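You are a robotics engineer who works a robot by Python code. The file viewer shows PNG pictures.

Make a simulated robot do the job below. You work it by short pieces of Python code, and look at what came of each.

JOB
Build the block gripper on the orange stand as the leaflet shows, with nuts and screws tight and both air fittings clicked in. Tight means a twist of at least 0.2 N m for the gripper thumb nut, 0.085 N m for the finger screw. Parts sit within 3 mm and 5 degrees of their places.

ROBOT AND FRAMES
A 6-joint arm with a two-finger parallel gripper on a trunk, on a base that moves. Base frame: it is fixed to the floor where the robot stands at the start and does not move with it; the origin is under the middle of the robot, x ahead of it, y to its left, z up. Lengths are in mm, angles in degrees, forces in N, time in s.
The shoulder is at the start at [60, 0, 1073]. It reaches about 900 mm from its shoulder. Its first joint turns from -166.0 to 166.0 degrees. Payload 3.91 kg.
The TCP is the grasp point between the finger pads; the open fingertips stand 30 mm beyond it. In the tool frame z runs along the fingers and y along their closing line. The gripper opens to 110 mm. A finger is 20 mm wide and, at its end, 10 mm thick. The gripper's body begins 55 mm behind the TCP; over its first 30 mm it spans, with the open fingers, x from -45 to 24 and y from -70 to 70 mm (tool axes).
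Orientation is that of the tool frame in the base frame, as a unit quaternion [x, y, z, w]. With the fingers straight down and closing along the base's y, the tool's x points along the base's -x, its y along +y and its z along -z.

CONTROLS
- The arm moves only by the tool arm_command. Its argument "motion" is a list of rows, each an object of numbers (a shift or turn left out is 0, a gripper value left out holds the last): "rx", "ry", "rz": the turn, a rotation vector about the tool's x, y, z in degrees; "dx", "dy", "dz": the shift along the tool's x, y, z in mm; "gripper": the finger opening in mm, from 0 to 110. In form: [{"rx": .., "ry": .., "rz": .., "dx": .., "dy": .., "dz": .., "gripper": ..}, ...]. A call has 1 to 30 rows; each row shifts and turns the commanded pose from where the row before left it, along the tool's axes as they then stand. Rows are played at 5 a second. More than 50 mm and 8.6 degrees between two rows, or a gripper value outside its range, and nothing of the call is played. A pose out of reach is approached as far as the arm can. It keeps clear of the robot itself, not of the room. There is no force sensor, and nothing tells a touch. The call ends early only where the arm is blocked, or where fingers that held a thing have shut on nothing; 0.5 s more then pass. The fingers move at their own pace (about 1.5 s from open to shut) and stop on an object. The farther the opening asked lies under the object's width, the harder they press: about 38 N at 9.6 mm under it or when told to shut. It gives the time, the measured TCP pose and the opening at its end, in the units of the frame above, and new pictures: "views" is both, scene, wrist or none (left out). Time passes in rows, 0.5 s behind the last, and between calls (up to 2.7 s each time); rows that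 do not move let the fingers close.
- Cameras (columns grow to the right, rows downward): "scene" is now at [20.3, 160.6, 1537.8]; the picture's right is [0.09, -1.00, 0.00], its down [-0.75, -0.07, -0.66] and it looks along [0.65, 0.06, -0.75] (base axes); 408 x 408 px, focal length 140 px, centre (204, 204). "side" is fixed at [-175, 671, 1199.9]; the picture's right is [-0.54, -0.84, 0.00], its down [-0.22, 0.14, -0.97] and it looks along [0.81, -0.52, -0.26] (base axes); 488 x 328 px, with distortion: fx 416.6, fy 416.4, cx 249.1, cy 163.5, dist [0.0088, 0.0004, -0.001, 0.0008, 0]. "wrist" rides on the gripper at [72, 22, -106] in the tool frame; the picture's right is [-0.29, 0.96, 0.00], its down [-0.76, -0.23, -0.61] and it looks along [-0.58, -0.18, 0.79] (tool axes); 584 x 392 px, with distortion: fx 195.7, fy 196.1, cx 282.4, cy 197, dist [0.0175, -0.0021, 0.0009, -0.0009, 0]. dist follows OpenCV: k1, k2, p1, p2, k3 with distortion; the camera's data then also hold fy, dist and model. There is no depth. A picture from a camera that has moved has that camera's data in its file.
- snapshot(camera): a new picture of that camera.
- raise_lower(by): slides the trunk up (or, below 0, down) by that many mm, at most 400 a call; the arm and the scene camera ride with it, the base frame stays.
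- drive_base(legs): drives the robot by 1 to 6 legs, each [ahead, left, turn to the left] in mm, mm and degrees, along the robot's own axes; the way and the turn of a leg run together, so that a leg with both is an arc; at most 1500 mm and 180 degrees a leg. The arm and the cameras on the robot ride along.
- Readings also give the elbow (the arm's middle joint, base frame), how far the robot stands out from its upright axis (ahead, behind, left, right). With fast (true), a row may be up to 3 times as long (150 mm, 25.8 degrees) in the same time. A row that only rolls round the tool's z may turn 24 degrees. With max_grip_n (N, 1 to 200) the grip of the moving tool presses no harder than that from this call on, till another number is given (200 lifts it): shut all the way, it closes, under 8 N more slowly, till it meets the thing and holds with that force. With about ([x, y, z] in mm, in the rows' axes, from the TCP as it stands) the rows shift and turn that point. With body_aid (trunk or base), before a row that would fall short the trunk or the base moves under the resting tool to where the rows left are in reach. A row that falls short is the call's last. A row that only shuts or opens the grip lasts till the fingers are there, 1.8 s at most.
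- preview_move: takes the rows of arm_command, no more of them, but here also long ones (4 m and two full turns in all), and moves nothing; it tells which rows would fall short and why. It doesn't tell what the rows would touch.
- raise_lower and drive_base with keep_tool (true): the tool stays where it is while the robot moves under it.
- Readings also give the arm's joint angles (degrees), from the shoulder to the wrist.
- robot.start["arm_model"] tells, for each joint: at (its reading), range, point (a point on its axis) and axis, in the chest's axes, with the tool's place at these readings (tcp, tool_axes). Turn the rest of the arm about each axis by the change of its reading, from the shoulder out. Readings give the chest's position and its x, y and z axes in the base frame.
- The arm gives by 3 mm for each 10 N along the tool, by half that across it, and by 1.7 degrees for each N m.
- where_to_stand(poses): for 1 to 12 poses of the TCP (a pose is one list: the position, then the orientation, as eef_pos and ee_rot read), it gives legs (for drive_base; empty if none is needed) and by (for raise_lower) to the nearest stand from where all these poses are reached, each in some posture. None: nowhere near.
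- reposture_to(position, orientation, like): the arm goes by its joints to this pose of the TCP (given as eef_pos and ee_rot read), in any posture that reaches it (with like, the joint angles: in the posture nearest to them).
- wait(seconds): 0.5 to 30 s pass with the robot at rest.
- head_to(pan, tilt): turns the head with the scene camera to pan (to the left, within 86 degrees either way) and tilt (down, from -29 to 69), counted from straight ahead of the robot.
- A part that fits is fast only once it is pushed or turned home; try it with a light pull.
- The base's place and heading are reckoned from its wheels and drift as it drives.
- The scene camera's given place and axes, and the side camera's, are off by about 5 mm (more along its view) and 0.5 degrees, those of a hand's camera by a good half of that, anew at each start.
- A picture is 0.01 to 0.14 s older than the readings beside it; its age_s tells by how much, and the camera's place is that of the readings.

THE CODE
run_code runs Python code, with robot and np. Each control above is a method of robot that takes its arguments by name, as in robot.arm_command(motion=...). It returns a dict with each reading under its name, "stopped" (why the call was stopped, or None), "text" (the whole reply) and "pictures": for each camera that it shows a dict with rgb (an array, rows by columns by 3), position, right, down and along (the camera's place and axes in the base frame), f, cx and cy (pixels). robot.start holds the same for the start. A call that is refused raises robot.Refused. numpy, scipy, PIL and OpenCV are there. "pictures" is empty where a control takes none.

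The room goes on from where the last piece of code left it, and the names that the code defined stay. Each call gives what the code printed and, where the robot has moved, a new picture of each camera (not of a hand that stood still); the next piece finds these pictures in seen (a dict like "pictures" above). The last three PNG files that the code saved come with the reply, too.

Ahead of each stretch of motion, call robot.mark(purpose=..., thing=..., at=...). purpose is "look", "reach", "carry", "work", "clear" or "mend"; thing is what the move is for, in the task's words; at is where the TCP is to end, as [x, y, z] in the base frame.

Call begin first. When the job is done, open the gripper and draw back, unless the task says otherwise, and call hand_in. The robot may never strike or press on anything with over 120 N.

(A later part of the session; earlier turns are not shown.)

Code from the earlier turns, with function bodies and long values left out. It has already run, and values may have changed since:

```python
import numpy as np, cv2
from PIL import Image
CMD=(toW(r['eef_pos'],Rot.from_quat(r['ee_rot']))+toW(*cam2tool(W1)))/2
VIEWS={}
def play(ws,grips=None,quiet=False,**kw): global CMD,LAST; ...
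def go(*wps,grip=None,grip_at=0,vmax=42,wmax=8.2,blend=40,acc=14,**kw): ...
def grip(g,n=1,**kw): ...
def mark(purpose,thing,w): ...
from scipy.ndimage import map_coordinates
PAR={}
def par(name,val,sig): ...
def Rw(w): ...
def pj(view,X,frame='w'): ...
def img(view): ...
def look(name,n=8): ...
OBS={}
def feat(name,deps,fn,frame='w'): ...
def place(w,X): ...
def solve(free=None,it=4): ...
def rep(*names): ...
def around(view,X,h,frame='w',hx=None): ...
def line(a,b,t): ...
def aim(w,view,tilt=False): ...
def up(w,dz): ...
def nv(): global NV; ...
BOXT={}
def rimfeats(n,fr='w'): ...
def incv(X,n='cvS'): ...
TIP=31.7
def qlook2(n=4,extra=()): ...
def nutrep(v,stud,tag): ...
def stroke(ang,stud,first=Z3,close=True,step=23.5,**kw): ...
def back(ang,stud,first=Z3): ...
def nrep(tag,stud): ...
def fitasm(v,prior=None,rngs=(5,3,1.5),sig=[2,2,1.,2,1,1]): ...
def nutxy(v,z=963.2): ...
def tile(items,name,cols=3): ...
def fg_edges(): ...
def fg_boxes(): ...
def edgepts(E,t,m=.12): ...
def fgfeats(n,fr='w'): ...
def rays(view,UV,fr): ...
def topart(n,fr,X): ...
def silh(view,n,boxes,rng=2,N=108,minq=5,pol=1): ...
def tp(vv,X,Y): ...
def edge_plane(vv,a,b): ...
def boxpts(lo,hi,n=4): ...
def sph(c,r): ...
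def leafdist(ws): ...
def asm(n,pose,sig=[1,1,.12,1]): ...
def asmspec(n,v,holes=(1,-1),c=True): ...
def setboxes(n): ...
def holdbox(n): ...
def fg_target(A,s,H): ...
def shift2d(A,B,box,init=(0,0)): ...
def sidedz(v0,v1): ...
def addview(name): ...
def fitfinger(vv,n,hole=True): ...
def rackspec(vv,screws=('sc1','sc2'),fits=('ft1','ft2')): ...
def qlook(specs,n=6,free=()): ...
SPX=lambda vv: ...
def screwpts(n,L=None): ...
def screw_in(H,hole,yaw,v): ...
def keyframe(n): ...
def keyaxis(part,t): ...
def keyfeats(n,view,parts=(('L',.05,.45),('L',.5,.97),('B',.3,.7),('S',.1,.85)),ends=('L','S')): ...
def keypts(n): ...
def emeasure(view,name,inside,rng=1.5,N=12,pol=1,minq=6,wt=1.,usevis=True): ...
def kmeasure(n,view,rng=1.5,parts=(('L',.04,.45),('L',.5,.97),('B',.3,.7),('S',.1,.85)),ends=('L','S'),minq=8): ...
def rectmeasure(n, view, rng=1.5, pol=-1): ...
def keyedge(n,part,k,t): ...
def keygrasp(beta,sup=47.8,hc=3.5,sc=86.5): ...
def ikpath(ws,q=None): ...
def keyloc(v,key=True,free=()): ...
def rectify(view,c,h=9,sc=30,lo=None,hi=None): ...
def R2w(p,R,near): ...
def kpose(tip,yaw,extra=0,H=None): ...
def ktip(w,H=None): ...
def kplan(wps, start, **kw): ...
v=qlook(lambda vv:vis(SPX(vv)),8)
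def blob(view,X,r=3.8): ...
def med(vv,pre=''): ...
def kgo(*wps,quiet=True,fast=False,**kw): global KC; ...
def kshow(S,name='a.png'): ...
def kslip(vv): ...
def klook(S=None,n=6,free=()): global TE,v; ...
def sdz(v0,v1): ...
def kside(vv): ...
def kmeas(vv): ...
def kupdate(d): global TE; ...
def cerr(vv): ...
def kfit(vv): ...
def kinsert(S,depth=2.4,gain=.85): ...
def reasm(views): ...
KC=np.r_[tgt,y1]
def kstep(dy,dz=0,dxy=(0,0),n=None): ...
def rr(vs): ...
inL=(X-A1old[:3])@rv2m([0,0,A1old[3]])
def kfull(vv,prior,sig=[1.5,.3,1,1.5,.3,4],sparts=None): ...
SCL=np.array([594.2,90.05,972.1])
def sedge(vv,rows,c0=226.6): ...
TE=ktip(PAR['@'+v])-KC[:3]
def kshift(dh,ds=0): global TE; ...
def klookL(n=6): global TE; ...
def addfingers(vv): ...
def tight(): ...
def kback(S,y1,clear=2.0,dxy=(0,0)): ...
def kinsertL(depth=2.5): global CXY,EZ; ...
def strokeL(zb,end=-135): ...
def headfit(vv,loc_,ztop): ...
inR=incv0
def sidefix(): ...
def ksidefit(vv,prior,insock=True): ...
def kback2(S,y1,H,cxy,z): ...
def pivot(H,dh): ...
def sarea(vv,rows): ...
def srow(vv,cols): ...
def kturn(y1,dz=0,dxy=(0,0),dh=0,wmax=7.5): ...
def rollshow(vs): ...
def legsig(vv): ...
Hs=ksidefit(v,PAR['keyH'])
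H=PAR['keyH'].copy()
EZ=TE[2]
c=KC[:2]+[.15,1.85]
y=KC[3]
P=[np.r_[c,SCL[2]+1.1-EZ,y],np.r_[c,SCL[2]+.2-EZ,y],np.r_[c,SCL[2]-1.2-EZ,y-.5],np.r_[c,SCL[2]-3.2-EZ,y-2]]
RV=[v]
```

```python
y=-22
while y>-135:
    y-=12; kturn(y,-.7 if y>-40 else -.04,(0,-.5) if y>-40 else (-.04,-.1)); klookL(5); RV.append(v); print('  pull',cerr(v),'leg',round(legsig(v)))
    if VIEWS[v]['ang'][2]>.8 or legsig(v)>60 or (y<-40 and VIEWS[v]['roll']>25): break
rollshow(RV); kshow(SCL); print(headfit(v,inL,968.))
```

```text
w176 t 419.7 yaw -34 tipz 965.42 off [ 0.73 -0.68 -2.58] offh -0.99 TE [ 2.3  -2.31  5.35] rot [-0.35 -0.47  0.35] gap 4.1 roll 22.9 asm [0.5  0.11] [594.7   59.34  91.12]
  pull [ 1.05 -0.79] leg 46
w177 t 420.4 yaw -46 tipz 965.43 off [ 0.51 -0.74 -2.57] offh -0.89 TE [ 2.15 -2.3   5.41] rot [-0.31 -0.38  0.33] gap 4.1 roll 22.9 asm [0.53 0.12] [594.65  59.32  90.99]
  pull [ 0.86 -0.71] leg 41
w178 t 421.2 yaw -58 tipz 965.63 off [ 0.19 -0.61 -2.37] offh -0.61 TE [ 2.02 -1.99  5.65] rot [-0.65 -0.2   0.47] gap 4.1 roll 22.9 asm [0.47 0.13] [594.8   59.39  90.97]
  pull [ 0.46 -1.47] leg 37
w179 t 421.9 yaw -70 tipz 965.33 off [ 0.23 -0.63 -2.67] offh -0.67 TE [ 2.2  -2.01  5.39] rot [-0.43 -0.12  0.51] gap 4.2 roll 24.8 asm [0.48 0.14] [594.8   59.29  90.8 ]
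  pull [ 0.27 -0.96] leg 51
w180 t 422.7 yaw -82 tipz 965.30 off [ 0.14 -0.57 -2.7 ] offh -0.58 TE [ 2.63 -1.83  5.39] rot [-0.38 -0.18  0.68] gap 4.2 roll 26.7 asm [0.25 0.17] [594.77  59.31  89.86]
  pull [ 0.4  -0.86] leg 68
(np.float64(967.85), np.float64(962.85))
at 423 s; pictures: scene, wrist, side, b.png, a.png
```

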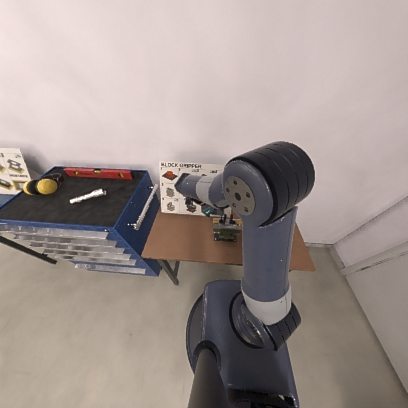

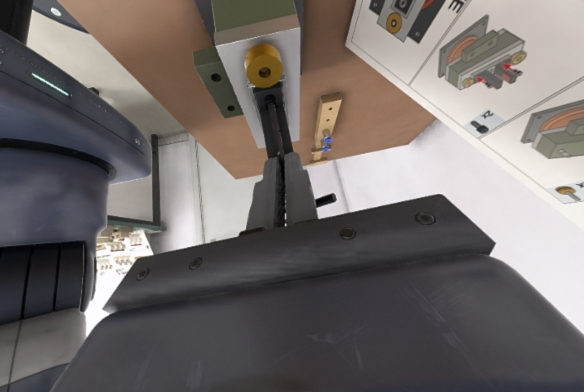

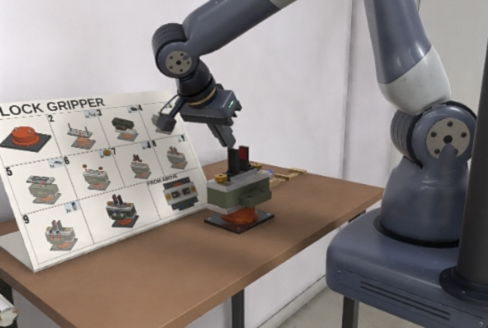

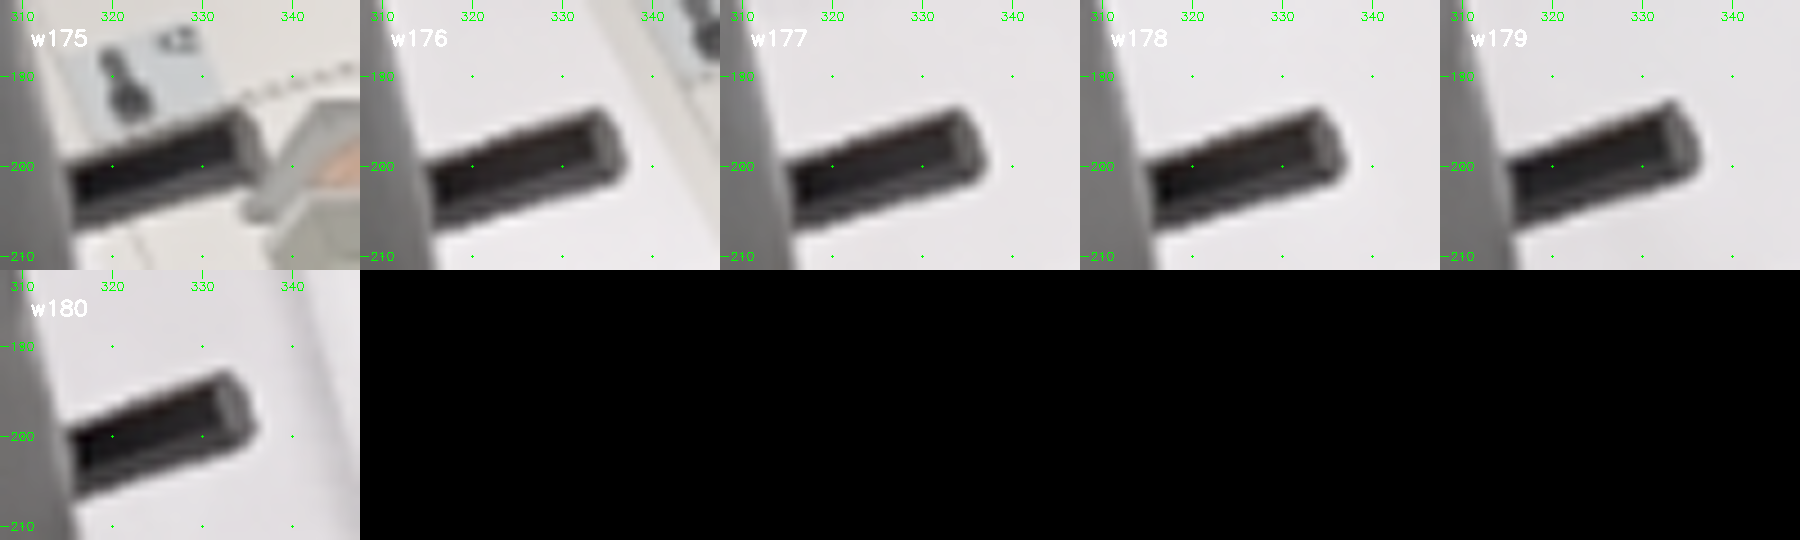

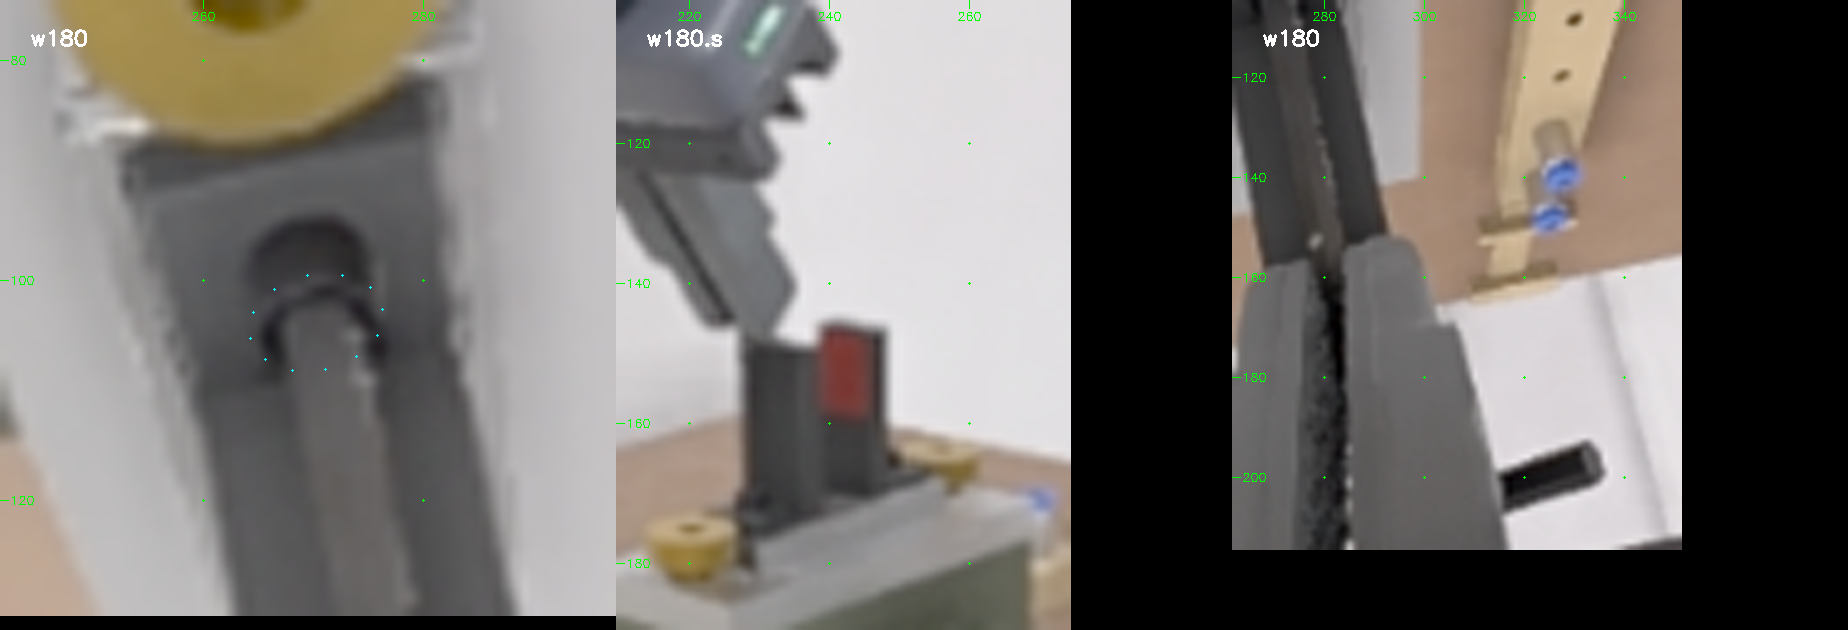

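```python
kturn(-87,0,(-.2,-.1)); klookL(8); RV.append(v); print('  pull',cerr(v),'leg',round(legsig(v)))
rollshow(RV[-5:]); kshow(SCL); rr(RV)
```

```text
w181 t 423.2 yaw -87 tipz 965.28 off [ 0.05 -0.68 -2.72] offh -0.68 TE [ 2.44 -2.07  5.38] rot [-0.39  0.02  0.38] gap 4.2 roll 27.6 asm [0.23 0.19] [594.52  59.07  89.95]
  pull [-0.04 -0.89] leg 70
w175 -22.0 [-0.31 -0.36  0.45] [-0.27 -0.38  0.45] [-0.35 -0.3   0.48] [ 0.8 -1.3  0.   0.1  0.1  0.1 -1.9]
w176 -34.0 [-0.34 -0.45  0.36] [-0.34 -0.53  0.25] [-0.42 -0.43  0.43] [ 0.6 -1.3  0.   0.3 -0.4  0.2 -1.1]
w177 -46.0 [-0.3  -0.33  0.25] [-0.29 -0.41  0.25] [-0.35 -0.44  0.42] [ 0.6 -1.3  0.   0.4 -0.5  0.1 -0.9]
w178 -58.0 [-0.63 -0.17  0.44] [-0.59 -0.27  0.43] [-0.75 -0.17  0.52] [ 0.2 -1.1  0.   0.3 -0.7  0.5 -0.9]
w179 -70.0 [-0.43 -0.08  0.45] [-0.41 -0.18  0.49] [-0.38 -0.11  0.57] [ 0.4 -1.2  0.   0.4 -0.5  0.3 -1. ]
w180 -82.0 [-0.38 -0.12  0.53] [-0.26 -0.19  0.6 ] [-0.4  -0.21  0.57] [ 0.3 -1.2  0.   0.4 -0.6  0.2 -0.9]
w181 -87.0 [-0.42  0.04  0.4 ] [-0.34 -0.14  0.49] [-0.36  0.11  0.37] [ 0.4 -1.1  0.   0.2 -0.6  0.4 -1. ]
at 423 s; pictures: scene, wrist, side, b.png, a.png
```

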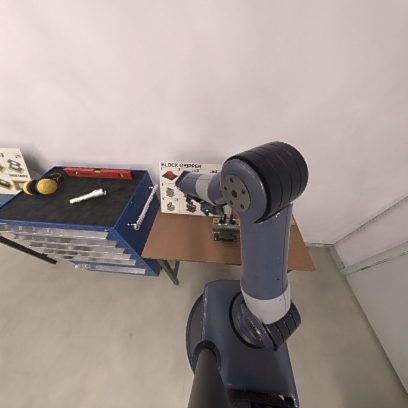

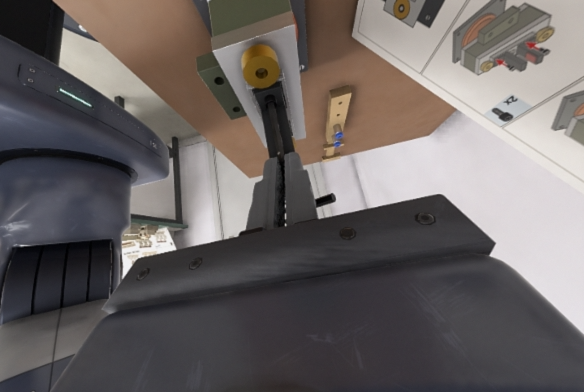

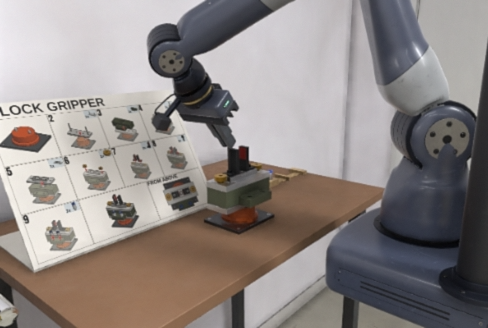

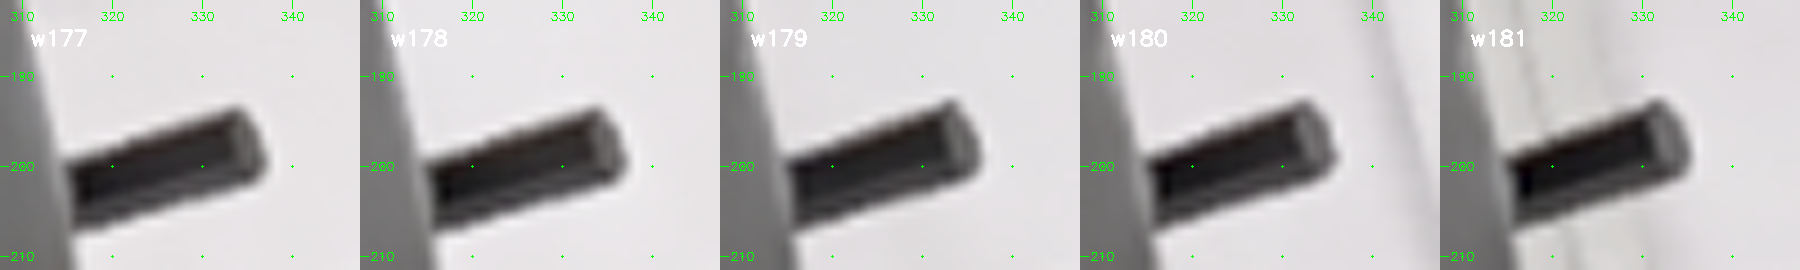

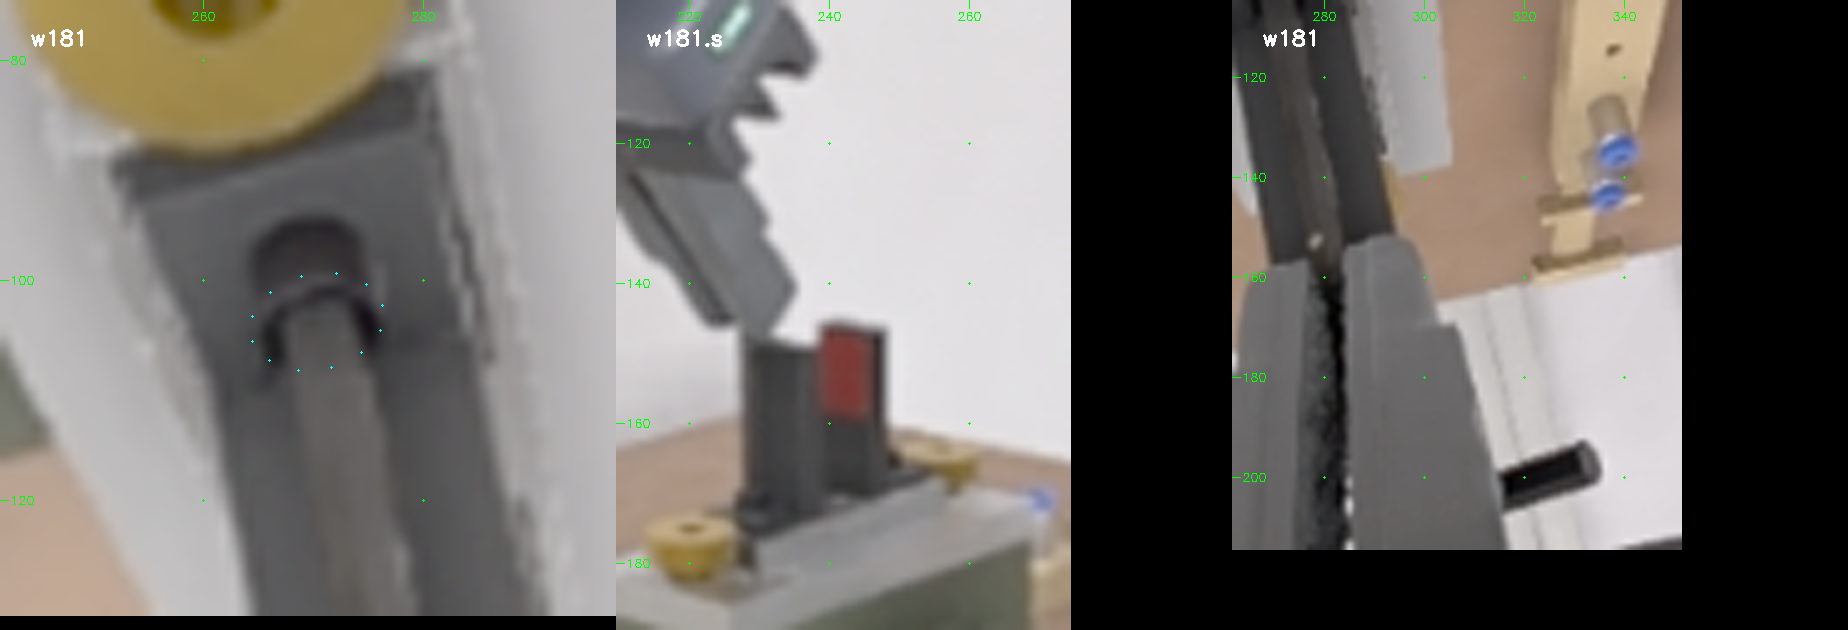

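```python
y=-87
for i in range(3):
    y-=7; kturn(y,0,(-.08,-.1)); klookL(8); RV.append(v); print('  pull',cerr(v),'leg',round(legsig(v)))
    PAR['keyH'][5]=VIEWS[v]['roll']
    if VIEWS[v]['ang'][2]>.85 or VIEWS[v]['roll']>32: break
rollshow(RV[-5:]); kshow(SCL)
```

```text
w182 t 423.8 yaw -94 tipz 965.31 off [-0.05 -0.78 -2.69] offh -0.78 TE [ 2.86 -2.2   5.4 ] rot [-0.34 -0.21  1.04] gap 4.2 roll 29.5 asm [-0.04  0.08] [594.66  58.95  89.4 ]
  pull [ 0.47 -0.77] leg 83
at 424 s; pictures: scene, wrist, side, b.png, a.png
```

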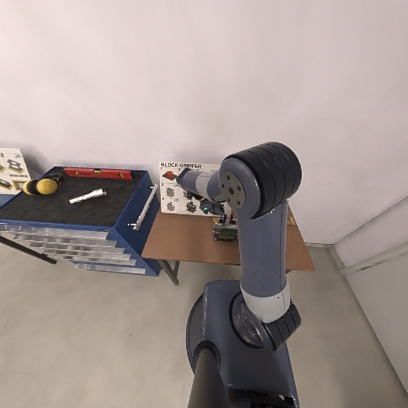

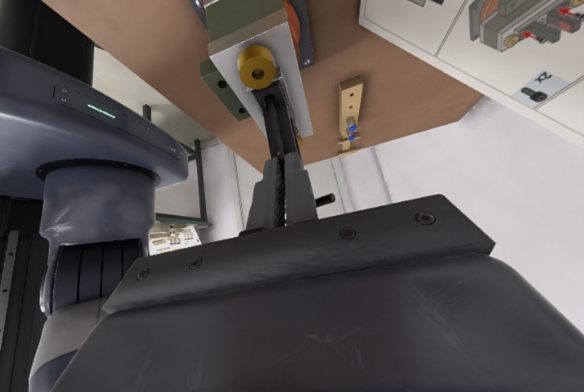

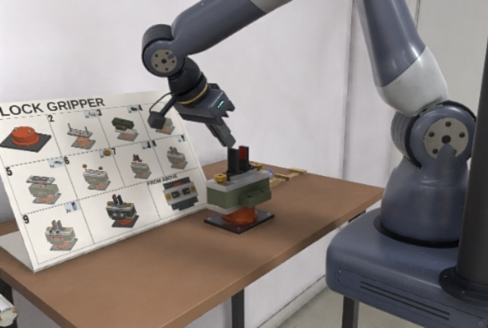

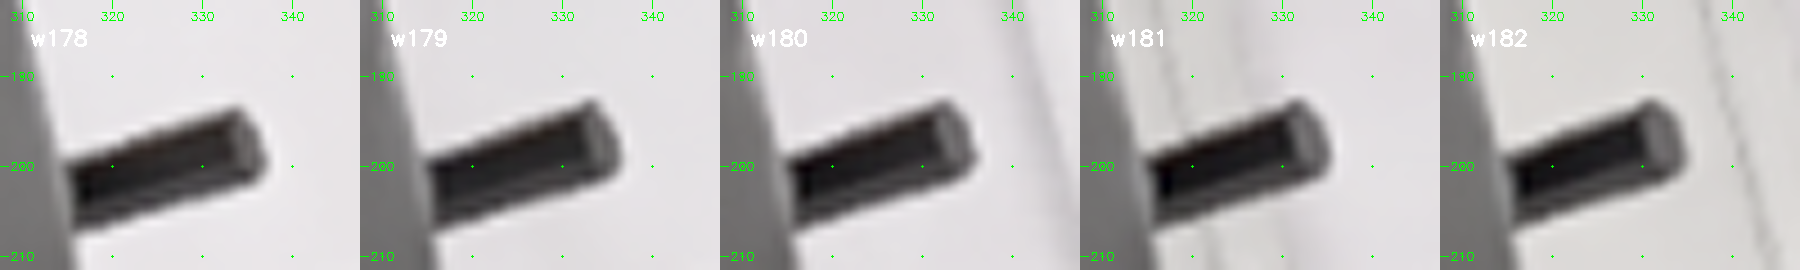

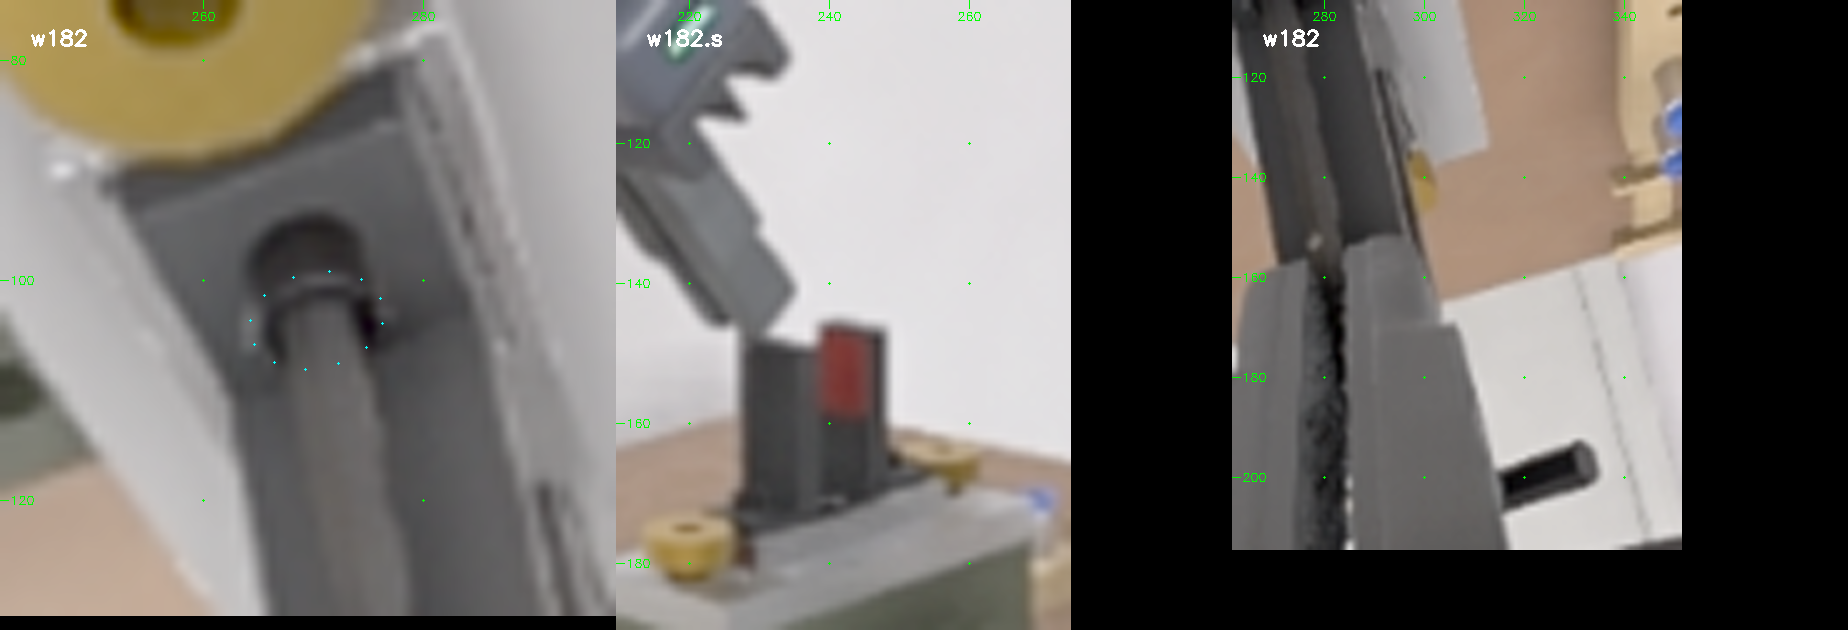

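```python
KEND=np.array([696.4,-232.3,863.8]); Hprev=PAR['keyH'].copy()
pre=[KC+[-.3,-.5,.3,3],KC+[-.5,-.8,2.5,6],KC+[-.5,-.8,8,7],KC+[0,1,18,7]]
off=np.array([-1.5,2.5,-4.5])
ws,P=kplan([[595,97,1030,-88,8],[620,0,1030,-90,30],[685,-190,945,-93.5,72],np.r_[KEND+off+[-1,-2,45],-94.6,86],np.r_[KEND+off+[0,0,14],-94.6,88]],pre[-1],blend=22,acc=16)
ws=np.vstack([[kpose(p[:3],p[3]) for p in pre],ws]); Q,ok=ikpath(ws); print(len(ws),ok.all(),leafdist(ws),Q[-1]); print(np.round(P[:,:5]))
assert ok.all() and leafdist(ws)>25
mark('carry','hex key back to its rest',kpose(KEND,-94.6,90)); play(ws)
v=nv(); look(v,8); BOXT['key']=([-6,-4.5,30],[48,4.5,78]); fs=keyloc(v,key=False); BOXT.pop('key')
tile([(v,(230,40,360,220),5,dict(feats=fs,extra=pj(v,keypts('keyH'),'t'))),(v+'.s',(268,135,322,190),16,dict(extra=pj(v+'.s',keypts('keyH'),'t'),grid=10))],'a.png',2)
print(shift2d(img('w102.s'),img(v+'.s'),(210,172,240,200)))
```

```text
18 True 154.38452051509927 [44.66 71.65  0.   47.36 35.16 96.25 41.99]
[[ 593.   94.  993.  -87.    2.]
 [ 595.   94. 1021.  -88.    7.]
 [ 603.   67. 1030.  -89.   15.]
 [ 611.   34. 1030.  -89.   22.]
 [ 620.    0. 1028.  -90.   30.]
 [ 632.  -34. 1015.  -91.   37.]
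 [ 643.  -68. 1000.  -91.   45.]
 [ 655. -101.  985.  -92.   52.]
 [ 666. -135.  969.  -92.   60.]
 [ 678. -169.  954.  -93.   67.]
 [ 687. -199.  936.  -94.   75.]
 [ 692. -221.  914.  -94.   83.]
 [ 694. -231.  888.  -95.   87.]
 [ 695. -230.  873.  -95.   88.]]
t 427.8 cmd [ 689.28 -309.4   892.08  -94.17   48.88    0.02] err [ 1.43 -2.04  5.52  0.61 -0.27 -0.35] gap 4.2 q [44.7, 71.4, 0.0, 46.4, 35.0, 97.3, 42.2] trunk [-513.0, 77.0]
w183 eef-cmd [ 1.43 -2.04  5.52  0.61 -0.27 -0.35] cam-cmd [ 2.56 -3.08  6.83  0.88 -0.21 -0.54]
w183 true-cmd [ 2.12 -2.6   6.07  0.6  -0.28 -0.42] [0.07 0.12 0.24 0.05 0.07 0.08]
(array([0.01, 0.03]), 0.9933347132836867)
at 428 s; pictures: scene, wrist, side, a.png
```

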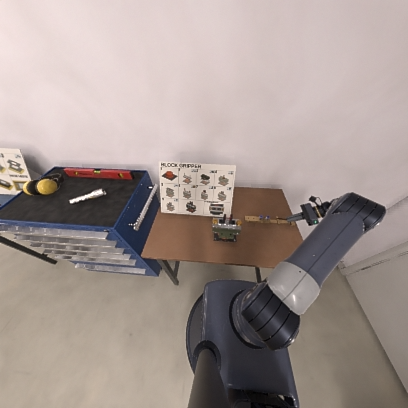

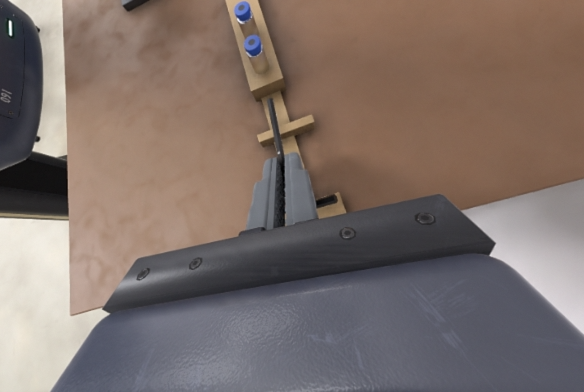

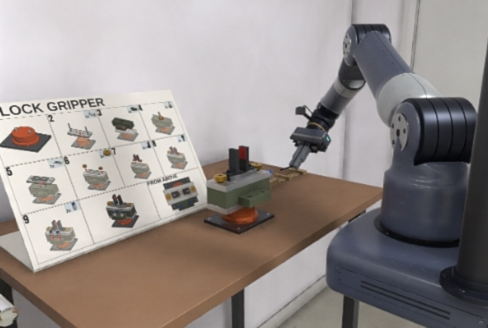

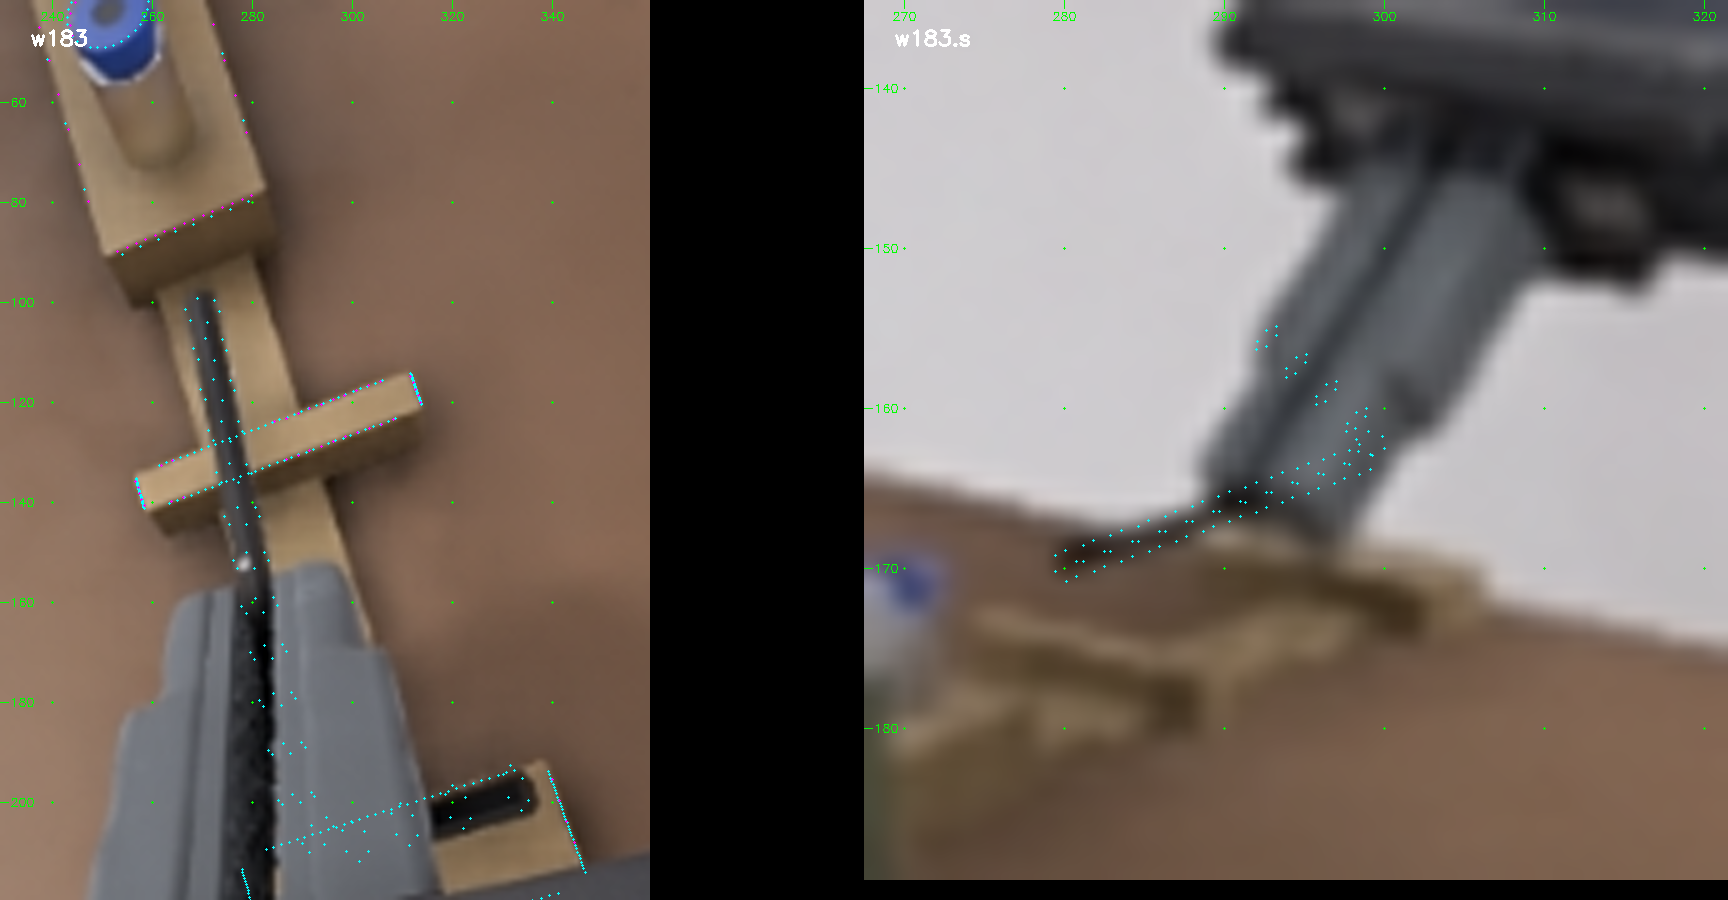

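```python
vk5=v
par('keyHn',pivot(PAR['keyH'],1.3)*[1,1,1,1,1,0]+[0,0,0,0,0,24],[.7,.1,.7,.4,.1,3])
for k in [k for k in OBS if k[1].startswith('keyH')]: OBS.pop(k)
for rg in (2,1.2): kmeasure('keyHn',v,rg,parts=(('L',.04,.45),('S',.58,.9))); solve(['keyHn'])
rep('keyHn'); PAR['keyH'][:]=PAR['keyHn']
# strip height from its two long edges
par('ks',[700.8,-260,850.5,.5,10,50],[3,.01,2,.5,2,.01]); 
for rg in (2,1.2):
    for vv in ['w2','w91','w21','w100',v]:
        for i,sg in((0,1),(2,-1)):
            nm='ks.e%d'%i; feat(nm,['ks'],lambda t,sg=sg:place(PAR['ks'][:4],line([sg*PAR['ks'][4],24,0],[sg*PAR['ks'][4],50,0],t)))
            emeasure(vv,nm,lambda t:np.tile(PAR['ks'][:3],(len(t),1)),rg,N=10,pol=-1,minq=12)
    solve(['ks'])
rep('ks')
def lowest(w,g=2.2): return min((w[:3]+Rw(w)@[-10,y,TIP])[2] for y in(-g-10,g+10))
for ex in (90,92,94): w=kpose(KEND+[0,0,92*np.sin(np.radians(ex-90))],-94.6,ex); print(ex,lowest(w))
```

```text
keyHn [39.74 -0.04 71.76 40.61 -0.51 22.16] +- [0.11 0.07 0.32 0.28 0.08 1.27]
ks [ 702.52 -260.    847.2     0.49   10.27   50.  ] +- [0.26 0.01 0.17 0.4  0.07 0.01]
90 852.1216063959911
92 853.1444249323097
94 854.1802256454828
at 428 s; pictures: none, as the robot has not moved
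```

```python
Wt=kpose(KEND+[0,0,.3],-94.6,90); go(aim(Wt,v,tilt=True),acc=5)
v=nv(); look(v,6); BOXT['key']=([-6,-4.5,30],[48,4.5,78]); fs=keyloc(v,key=False); BOXT.pop('key'); print(PAR['@'+v]-Wt,ktip(PAR['@'+v]),lowest(PAR['@'+v]))
tile([(v,(230,40,360,220),5,dict(feats=fs)),(v+'.s',(268,135,322,190),16,dict(grid=10))],'a.png',2)
```

```text
t 429.4 cmd [ 688.59 -309.85  874.57  -94.69   49.67    0.42] err [ 3.19 -1.83  8.73  0.35 -0.18 -0.32] gap 4.2 q [44.9, 73.2, 0.0, 46.0, 35.5, 96.6, 41.8] trunk [-513.0, 77.0]
w184 eef-cmd [ 3.19 -1.83  8.73  0.35 -0.18 -0.32] cam-cmd [ 3.59 -2.04  8.44  0.54 -0.15 -0.46]
w184 true-cmd [ 2.05 -1.3   7.86  0.34 -0.03 -0.38] [0.06 0.08 0.18 0.05 0.07 0.07]
[-0.07  1.3   1.78 -0.25  0.25  0.04] [ 696.64 -230.95  866.24] 854.2781423395676
at 429 s; pictures: scene, wrist, side, a.png
```

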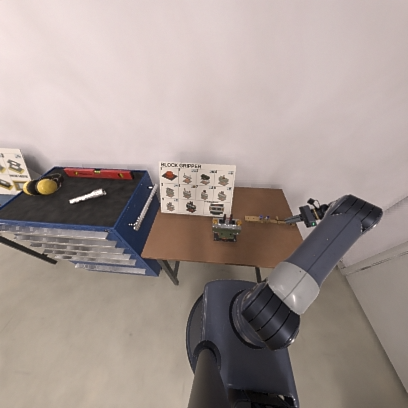

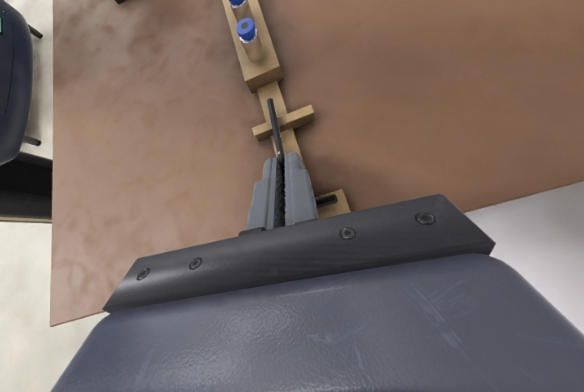

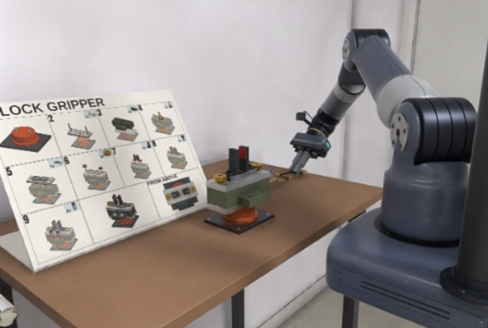

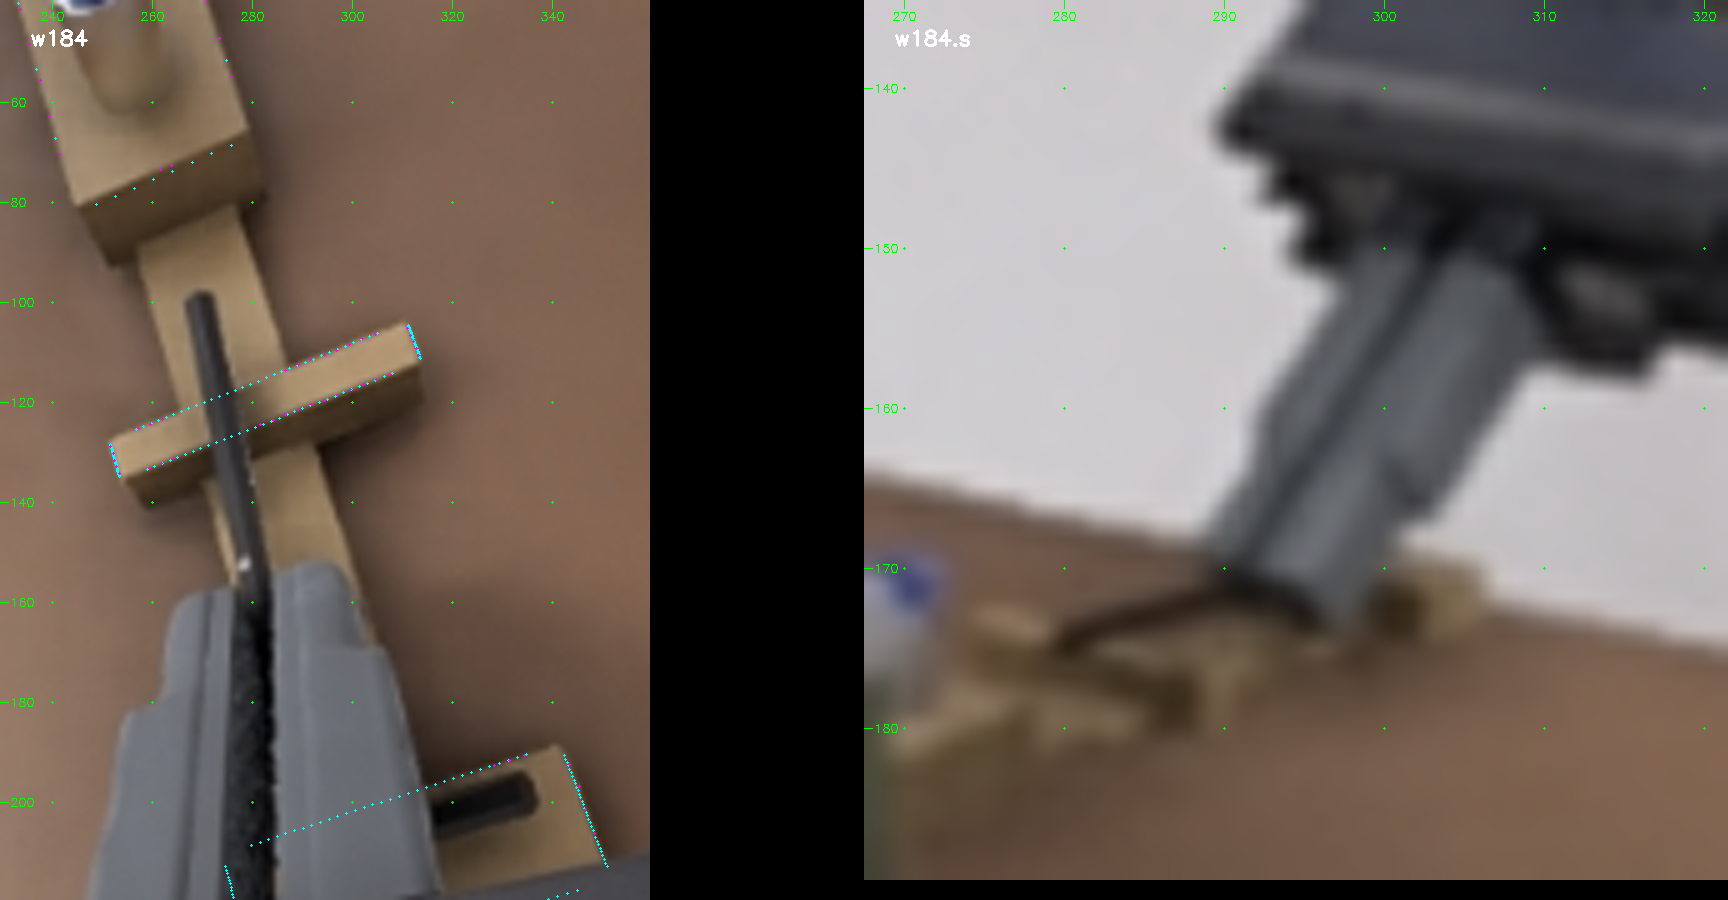

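```python
c=CMD+[0,-1,-2,0,0,0]; play([c],quiet=True)
v=nv(); look(v,4); BOXT['key']=([-6,-4.5,30],[48,4.5,78]); keyloc(v,key=False); BOXT.pop('key'); print(ktip(PAR['@'+v]),lowest(PAR['@'+v]))
mark('clear','hex key',up(Wt,40)); grip(16)
v=nv(); look(v,6); keyloc(v,key=False); KEY0=PAR['key'].copy()
for k in [k for k in OBS if k[1].startswith('key.')]: OBS.pop(k)
par('key',[696.5,-232,863.7,-4.6,0],[3,3,.1,3,.05])
for rg in (3,2,1): fs=kmeasure('key',v,rg); solve(['key'])
rep('key'); print(KEY0)
tile([(v,(230,40,360,220),5,dict(feats=fs)),(v+'.s',(268,135,322,190),16,dict(grid=10))],'a.png',2)
tile([(n,around(n,np.r_[PAR['ft2'][:2],880],40),8,{}) for n in('w101','w183','w91')],'b.png',3)
```

```text
w185 eef-cmd [ 2.73 -1.63  7.83  0.48 -0.15 -0.38] cam-cmd [ 3.44 -2.92  8.27  0.53 -0.13 -0.36]
w185 true-cmd [ 3.14 -1.84  8.03  0.39 -0.02 -0.39] [0.06 0.09 0.19 0.05 0.07 0.07]
[ 697.67 -232.49  864.44] 852.4600321386044
t 430.5 cmd [ 688.59 -310.85  872.57  -94.69   49.67    0.42] err [ 2.32 -1.6   7.43  0.25 -0.14 -0.28] gap 16.1 q [44.9, 73.8, 0.0, 45.3, 35.5, 96.8, 41.8] trunk [-513.0, 77.0]
w186 eef-cmd [ 2.32 -1.6   7.43  0.25 -0.14 -0.28] cam-cmd [ 3.   -2.82  7.8   0.5  -0.1  -0.34]
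w186 true-cmd [ 2.62 -1.93  7.69  0.31  0.   -0.35] [0.06 0.12 0.21 0.05 0.07 0.07]
key [ 695.28 -231.89  863.7    -5.36   -0.  ] +- [0.3  2.99 0.1  0.12 0.05]
[ 696.62 -229.49  863.88   -4.61    0.1 ]
at 431 s; pictures: scene, wrist, side, a.png, b.png
```

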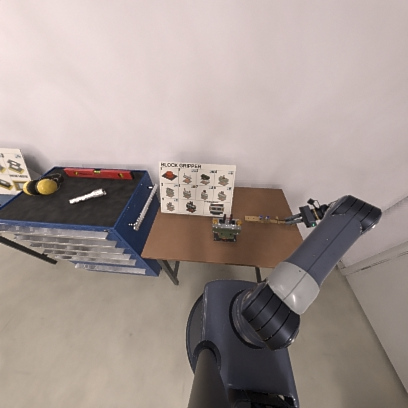

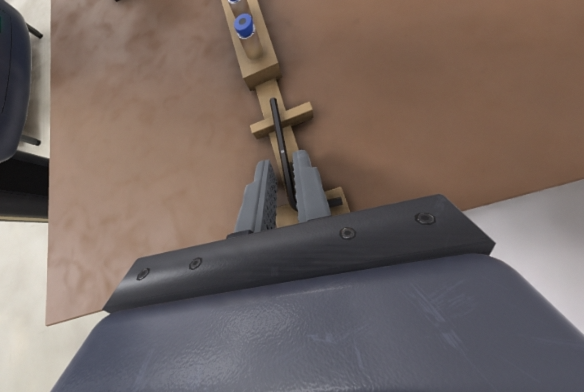

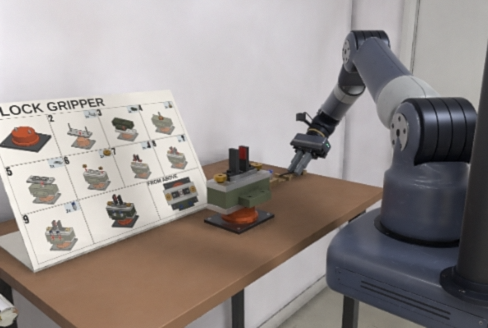

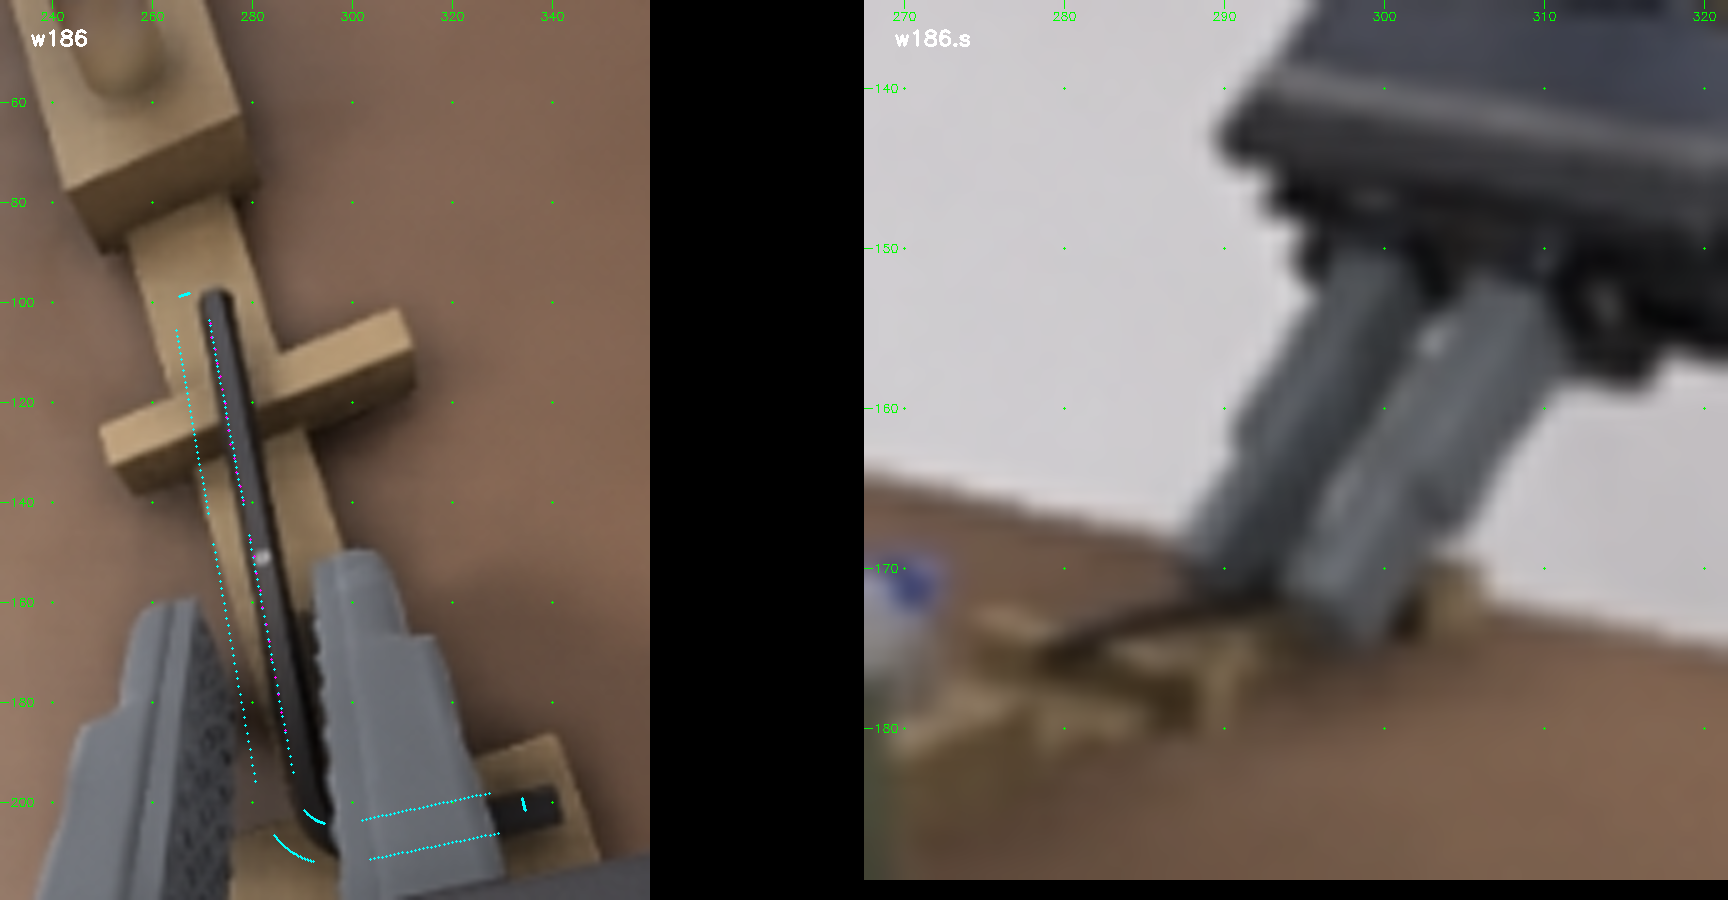

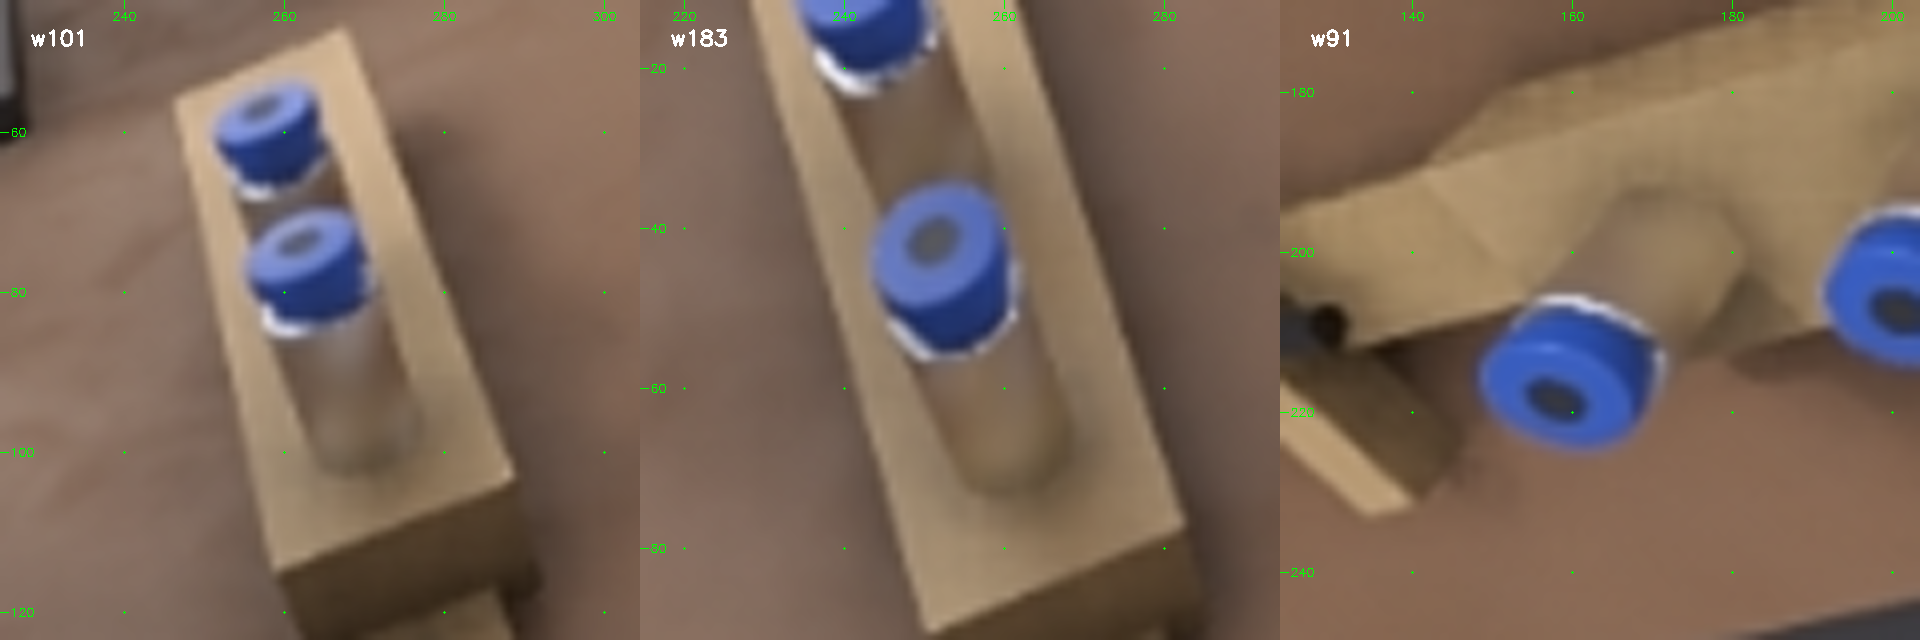

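```python
CMD=CMD+[1.7,-1,6.3,.3,-.05,-.3]
def rectc(view,c,h=12,sc=16):
    g=np.arange(-h,h,1/sc)+.5/sc; Vv,Uu=np.meshgrid(c[1]-g,c[0]-g); P=pj(view,np.c_[Uu.ravel(),Vv.ravel(),np.full(Uu.size,c[2])]); I=img(view).astype(float)
    b=np.clip(np.stack([map_coordinates(I[...,k],[P[:,1],P[:,0]],order=3,mode='nearest').reshape(Uu.shape) for k in range(3)],-1),0,255).astype(np.uint8).copy()
    for an in range(0,360,15): cv2.circle(b,(int(h*sc-8*sc*np.sin(np.radians(an))),int(h*sc-8*sc*np.cos(np.radians(an)))),2,(0,255,0) if an%90==0 else (255,0,0),-1)
    cv2.putText(b,view,(5,20),0,.6,(0,255,255),2); return b
print(PAR['ft1'],PAR['ft2'])
vs_=['w2','w183','w91','w112']
Image.fromarray(np.vstack([np.hstack([rectc(n,np.r_[PAR[f][:2],883.8]) for n in vs_]) for f in('ft1','ft2')])).save('a.png')
tile([('w139',(330,95,480,215),6,{}),('w129',(0,60,210,340),3,{})],'b.png',2)
```

```text
[ 696.3  -144.96  889.36    7.11] [ 696.51 -182.53  890.34    7.04]
at 431 s; pictures: a.png, b.png
```

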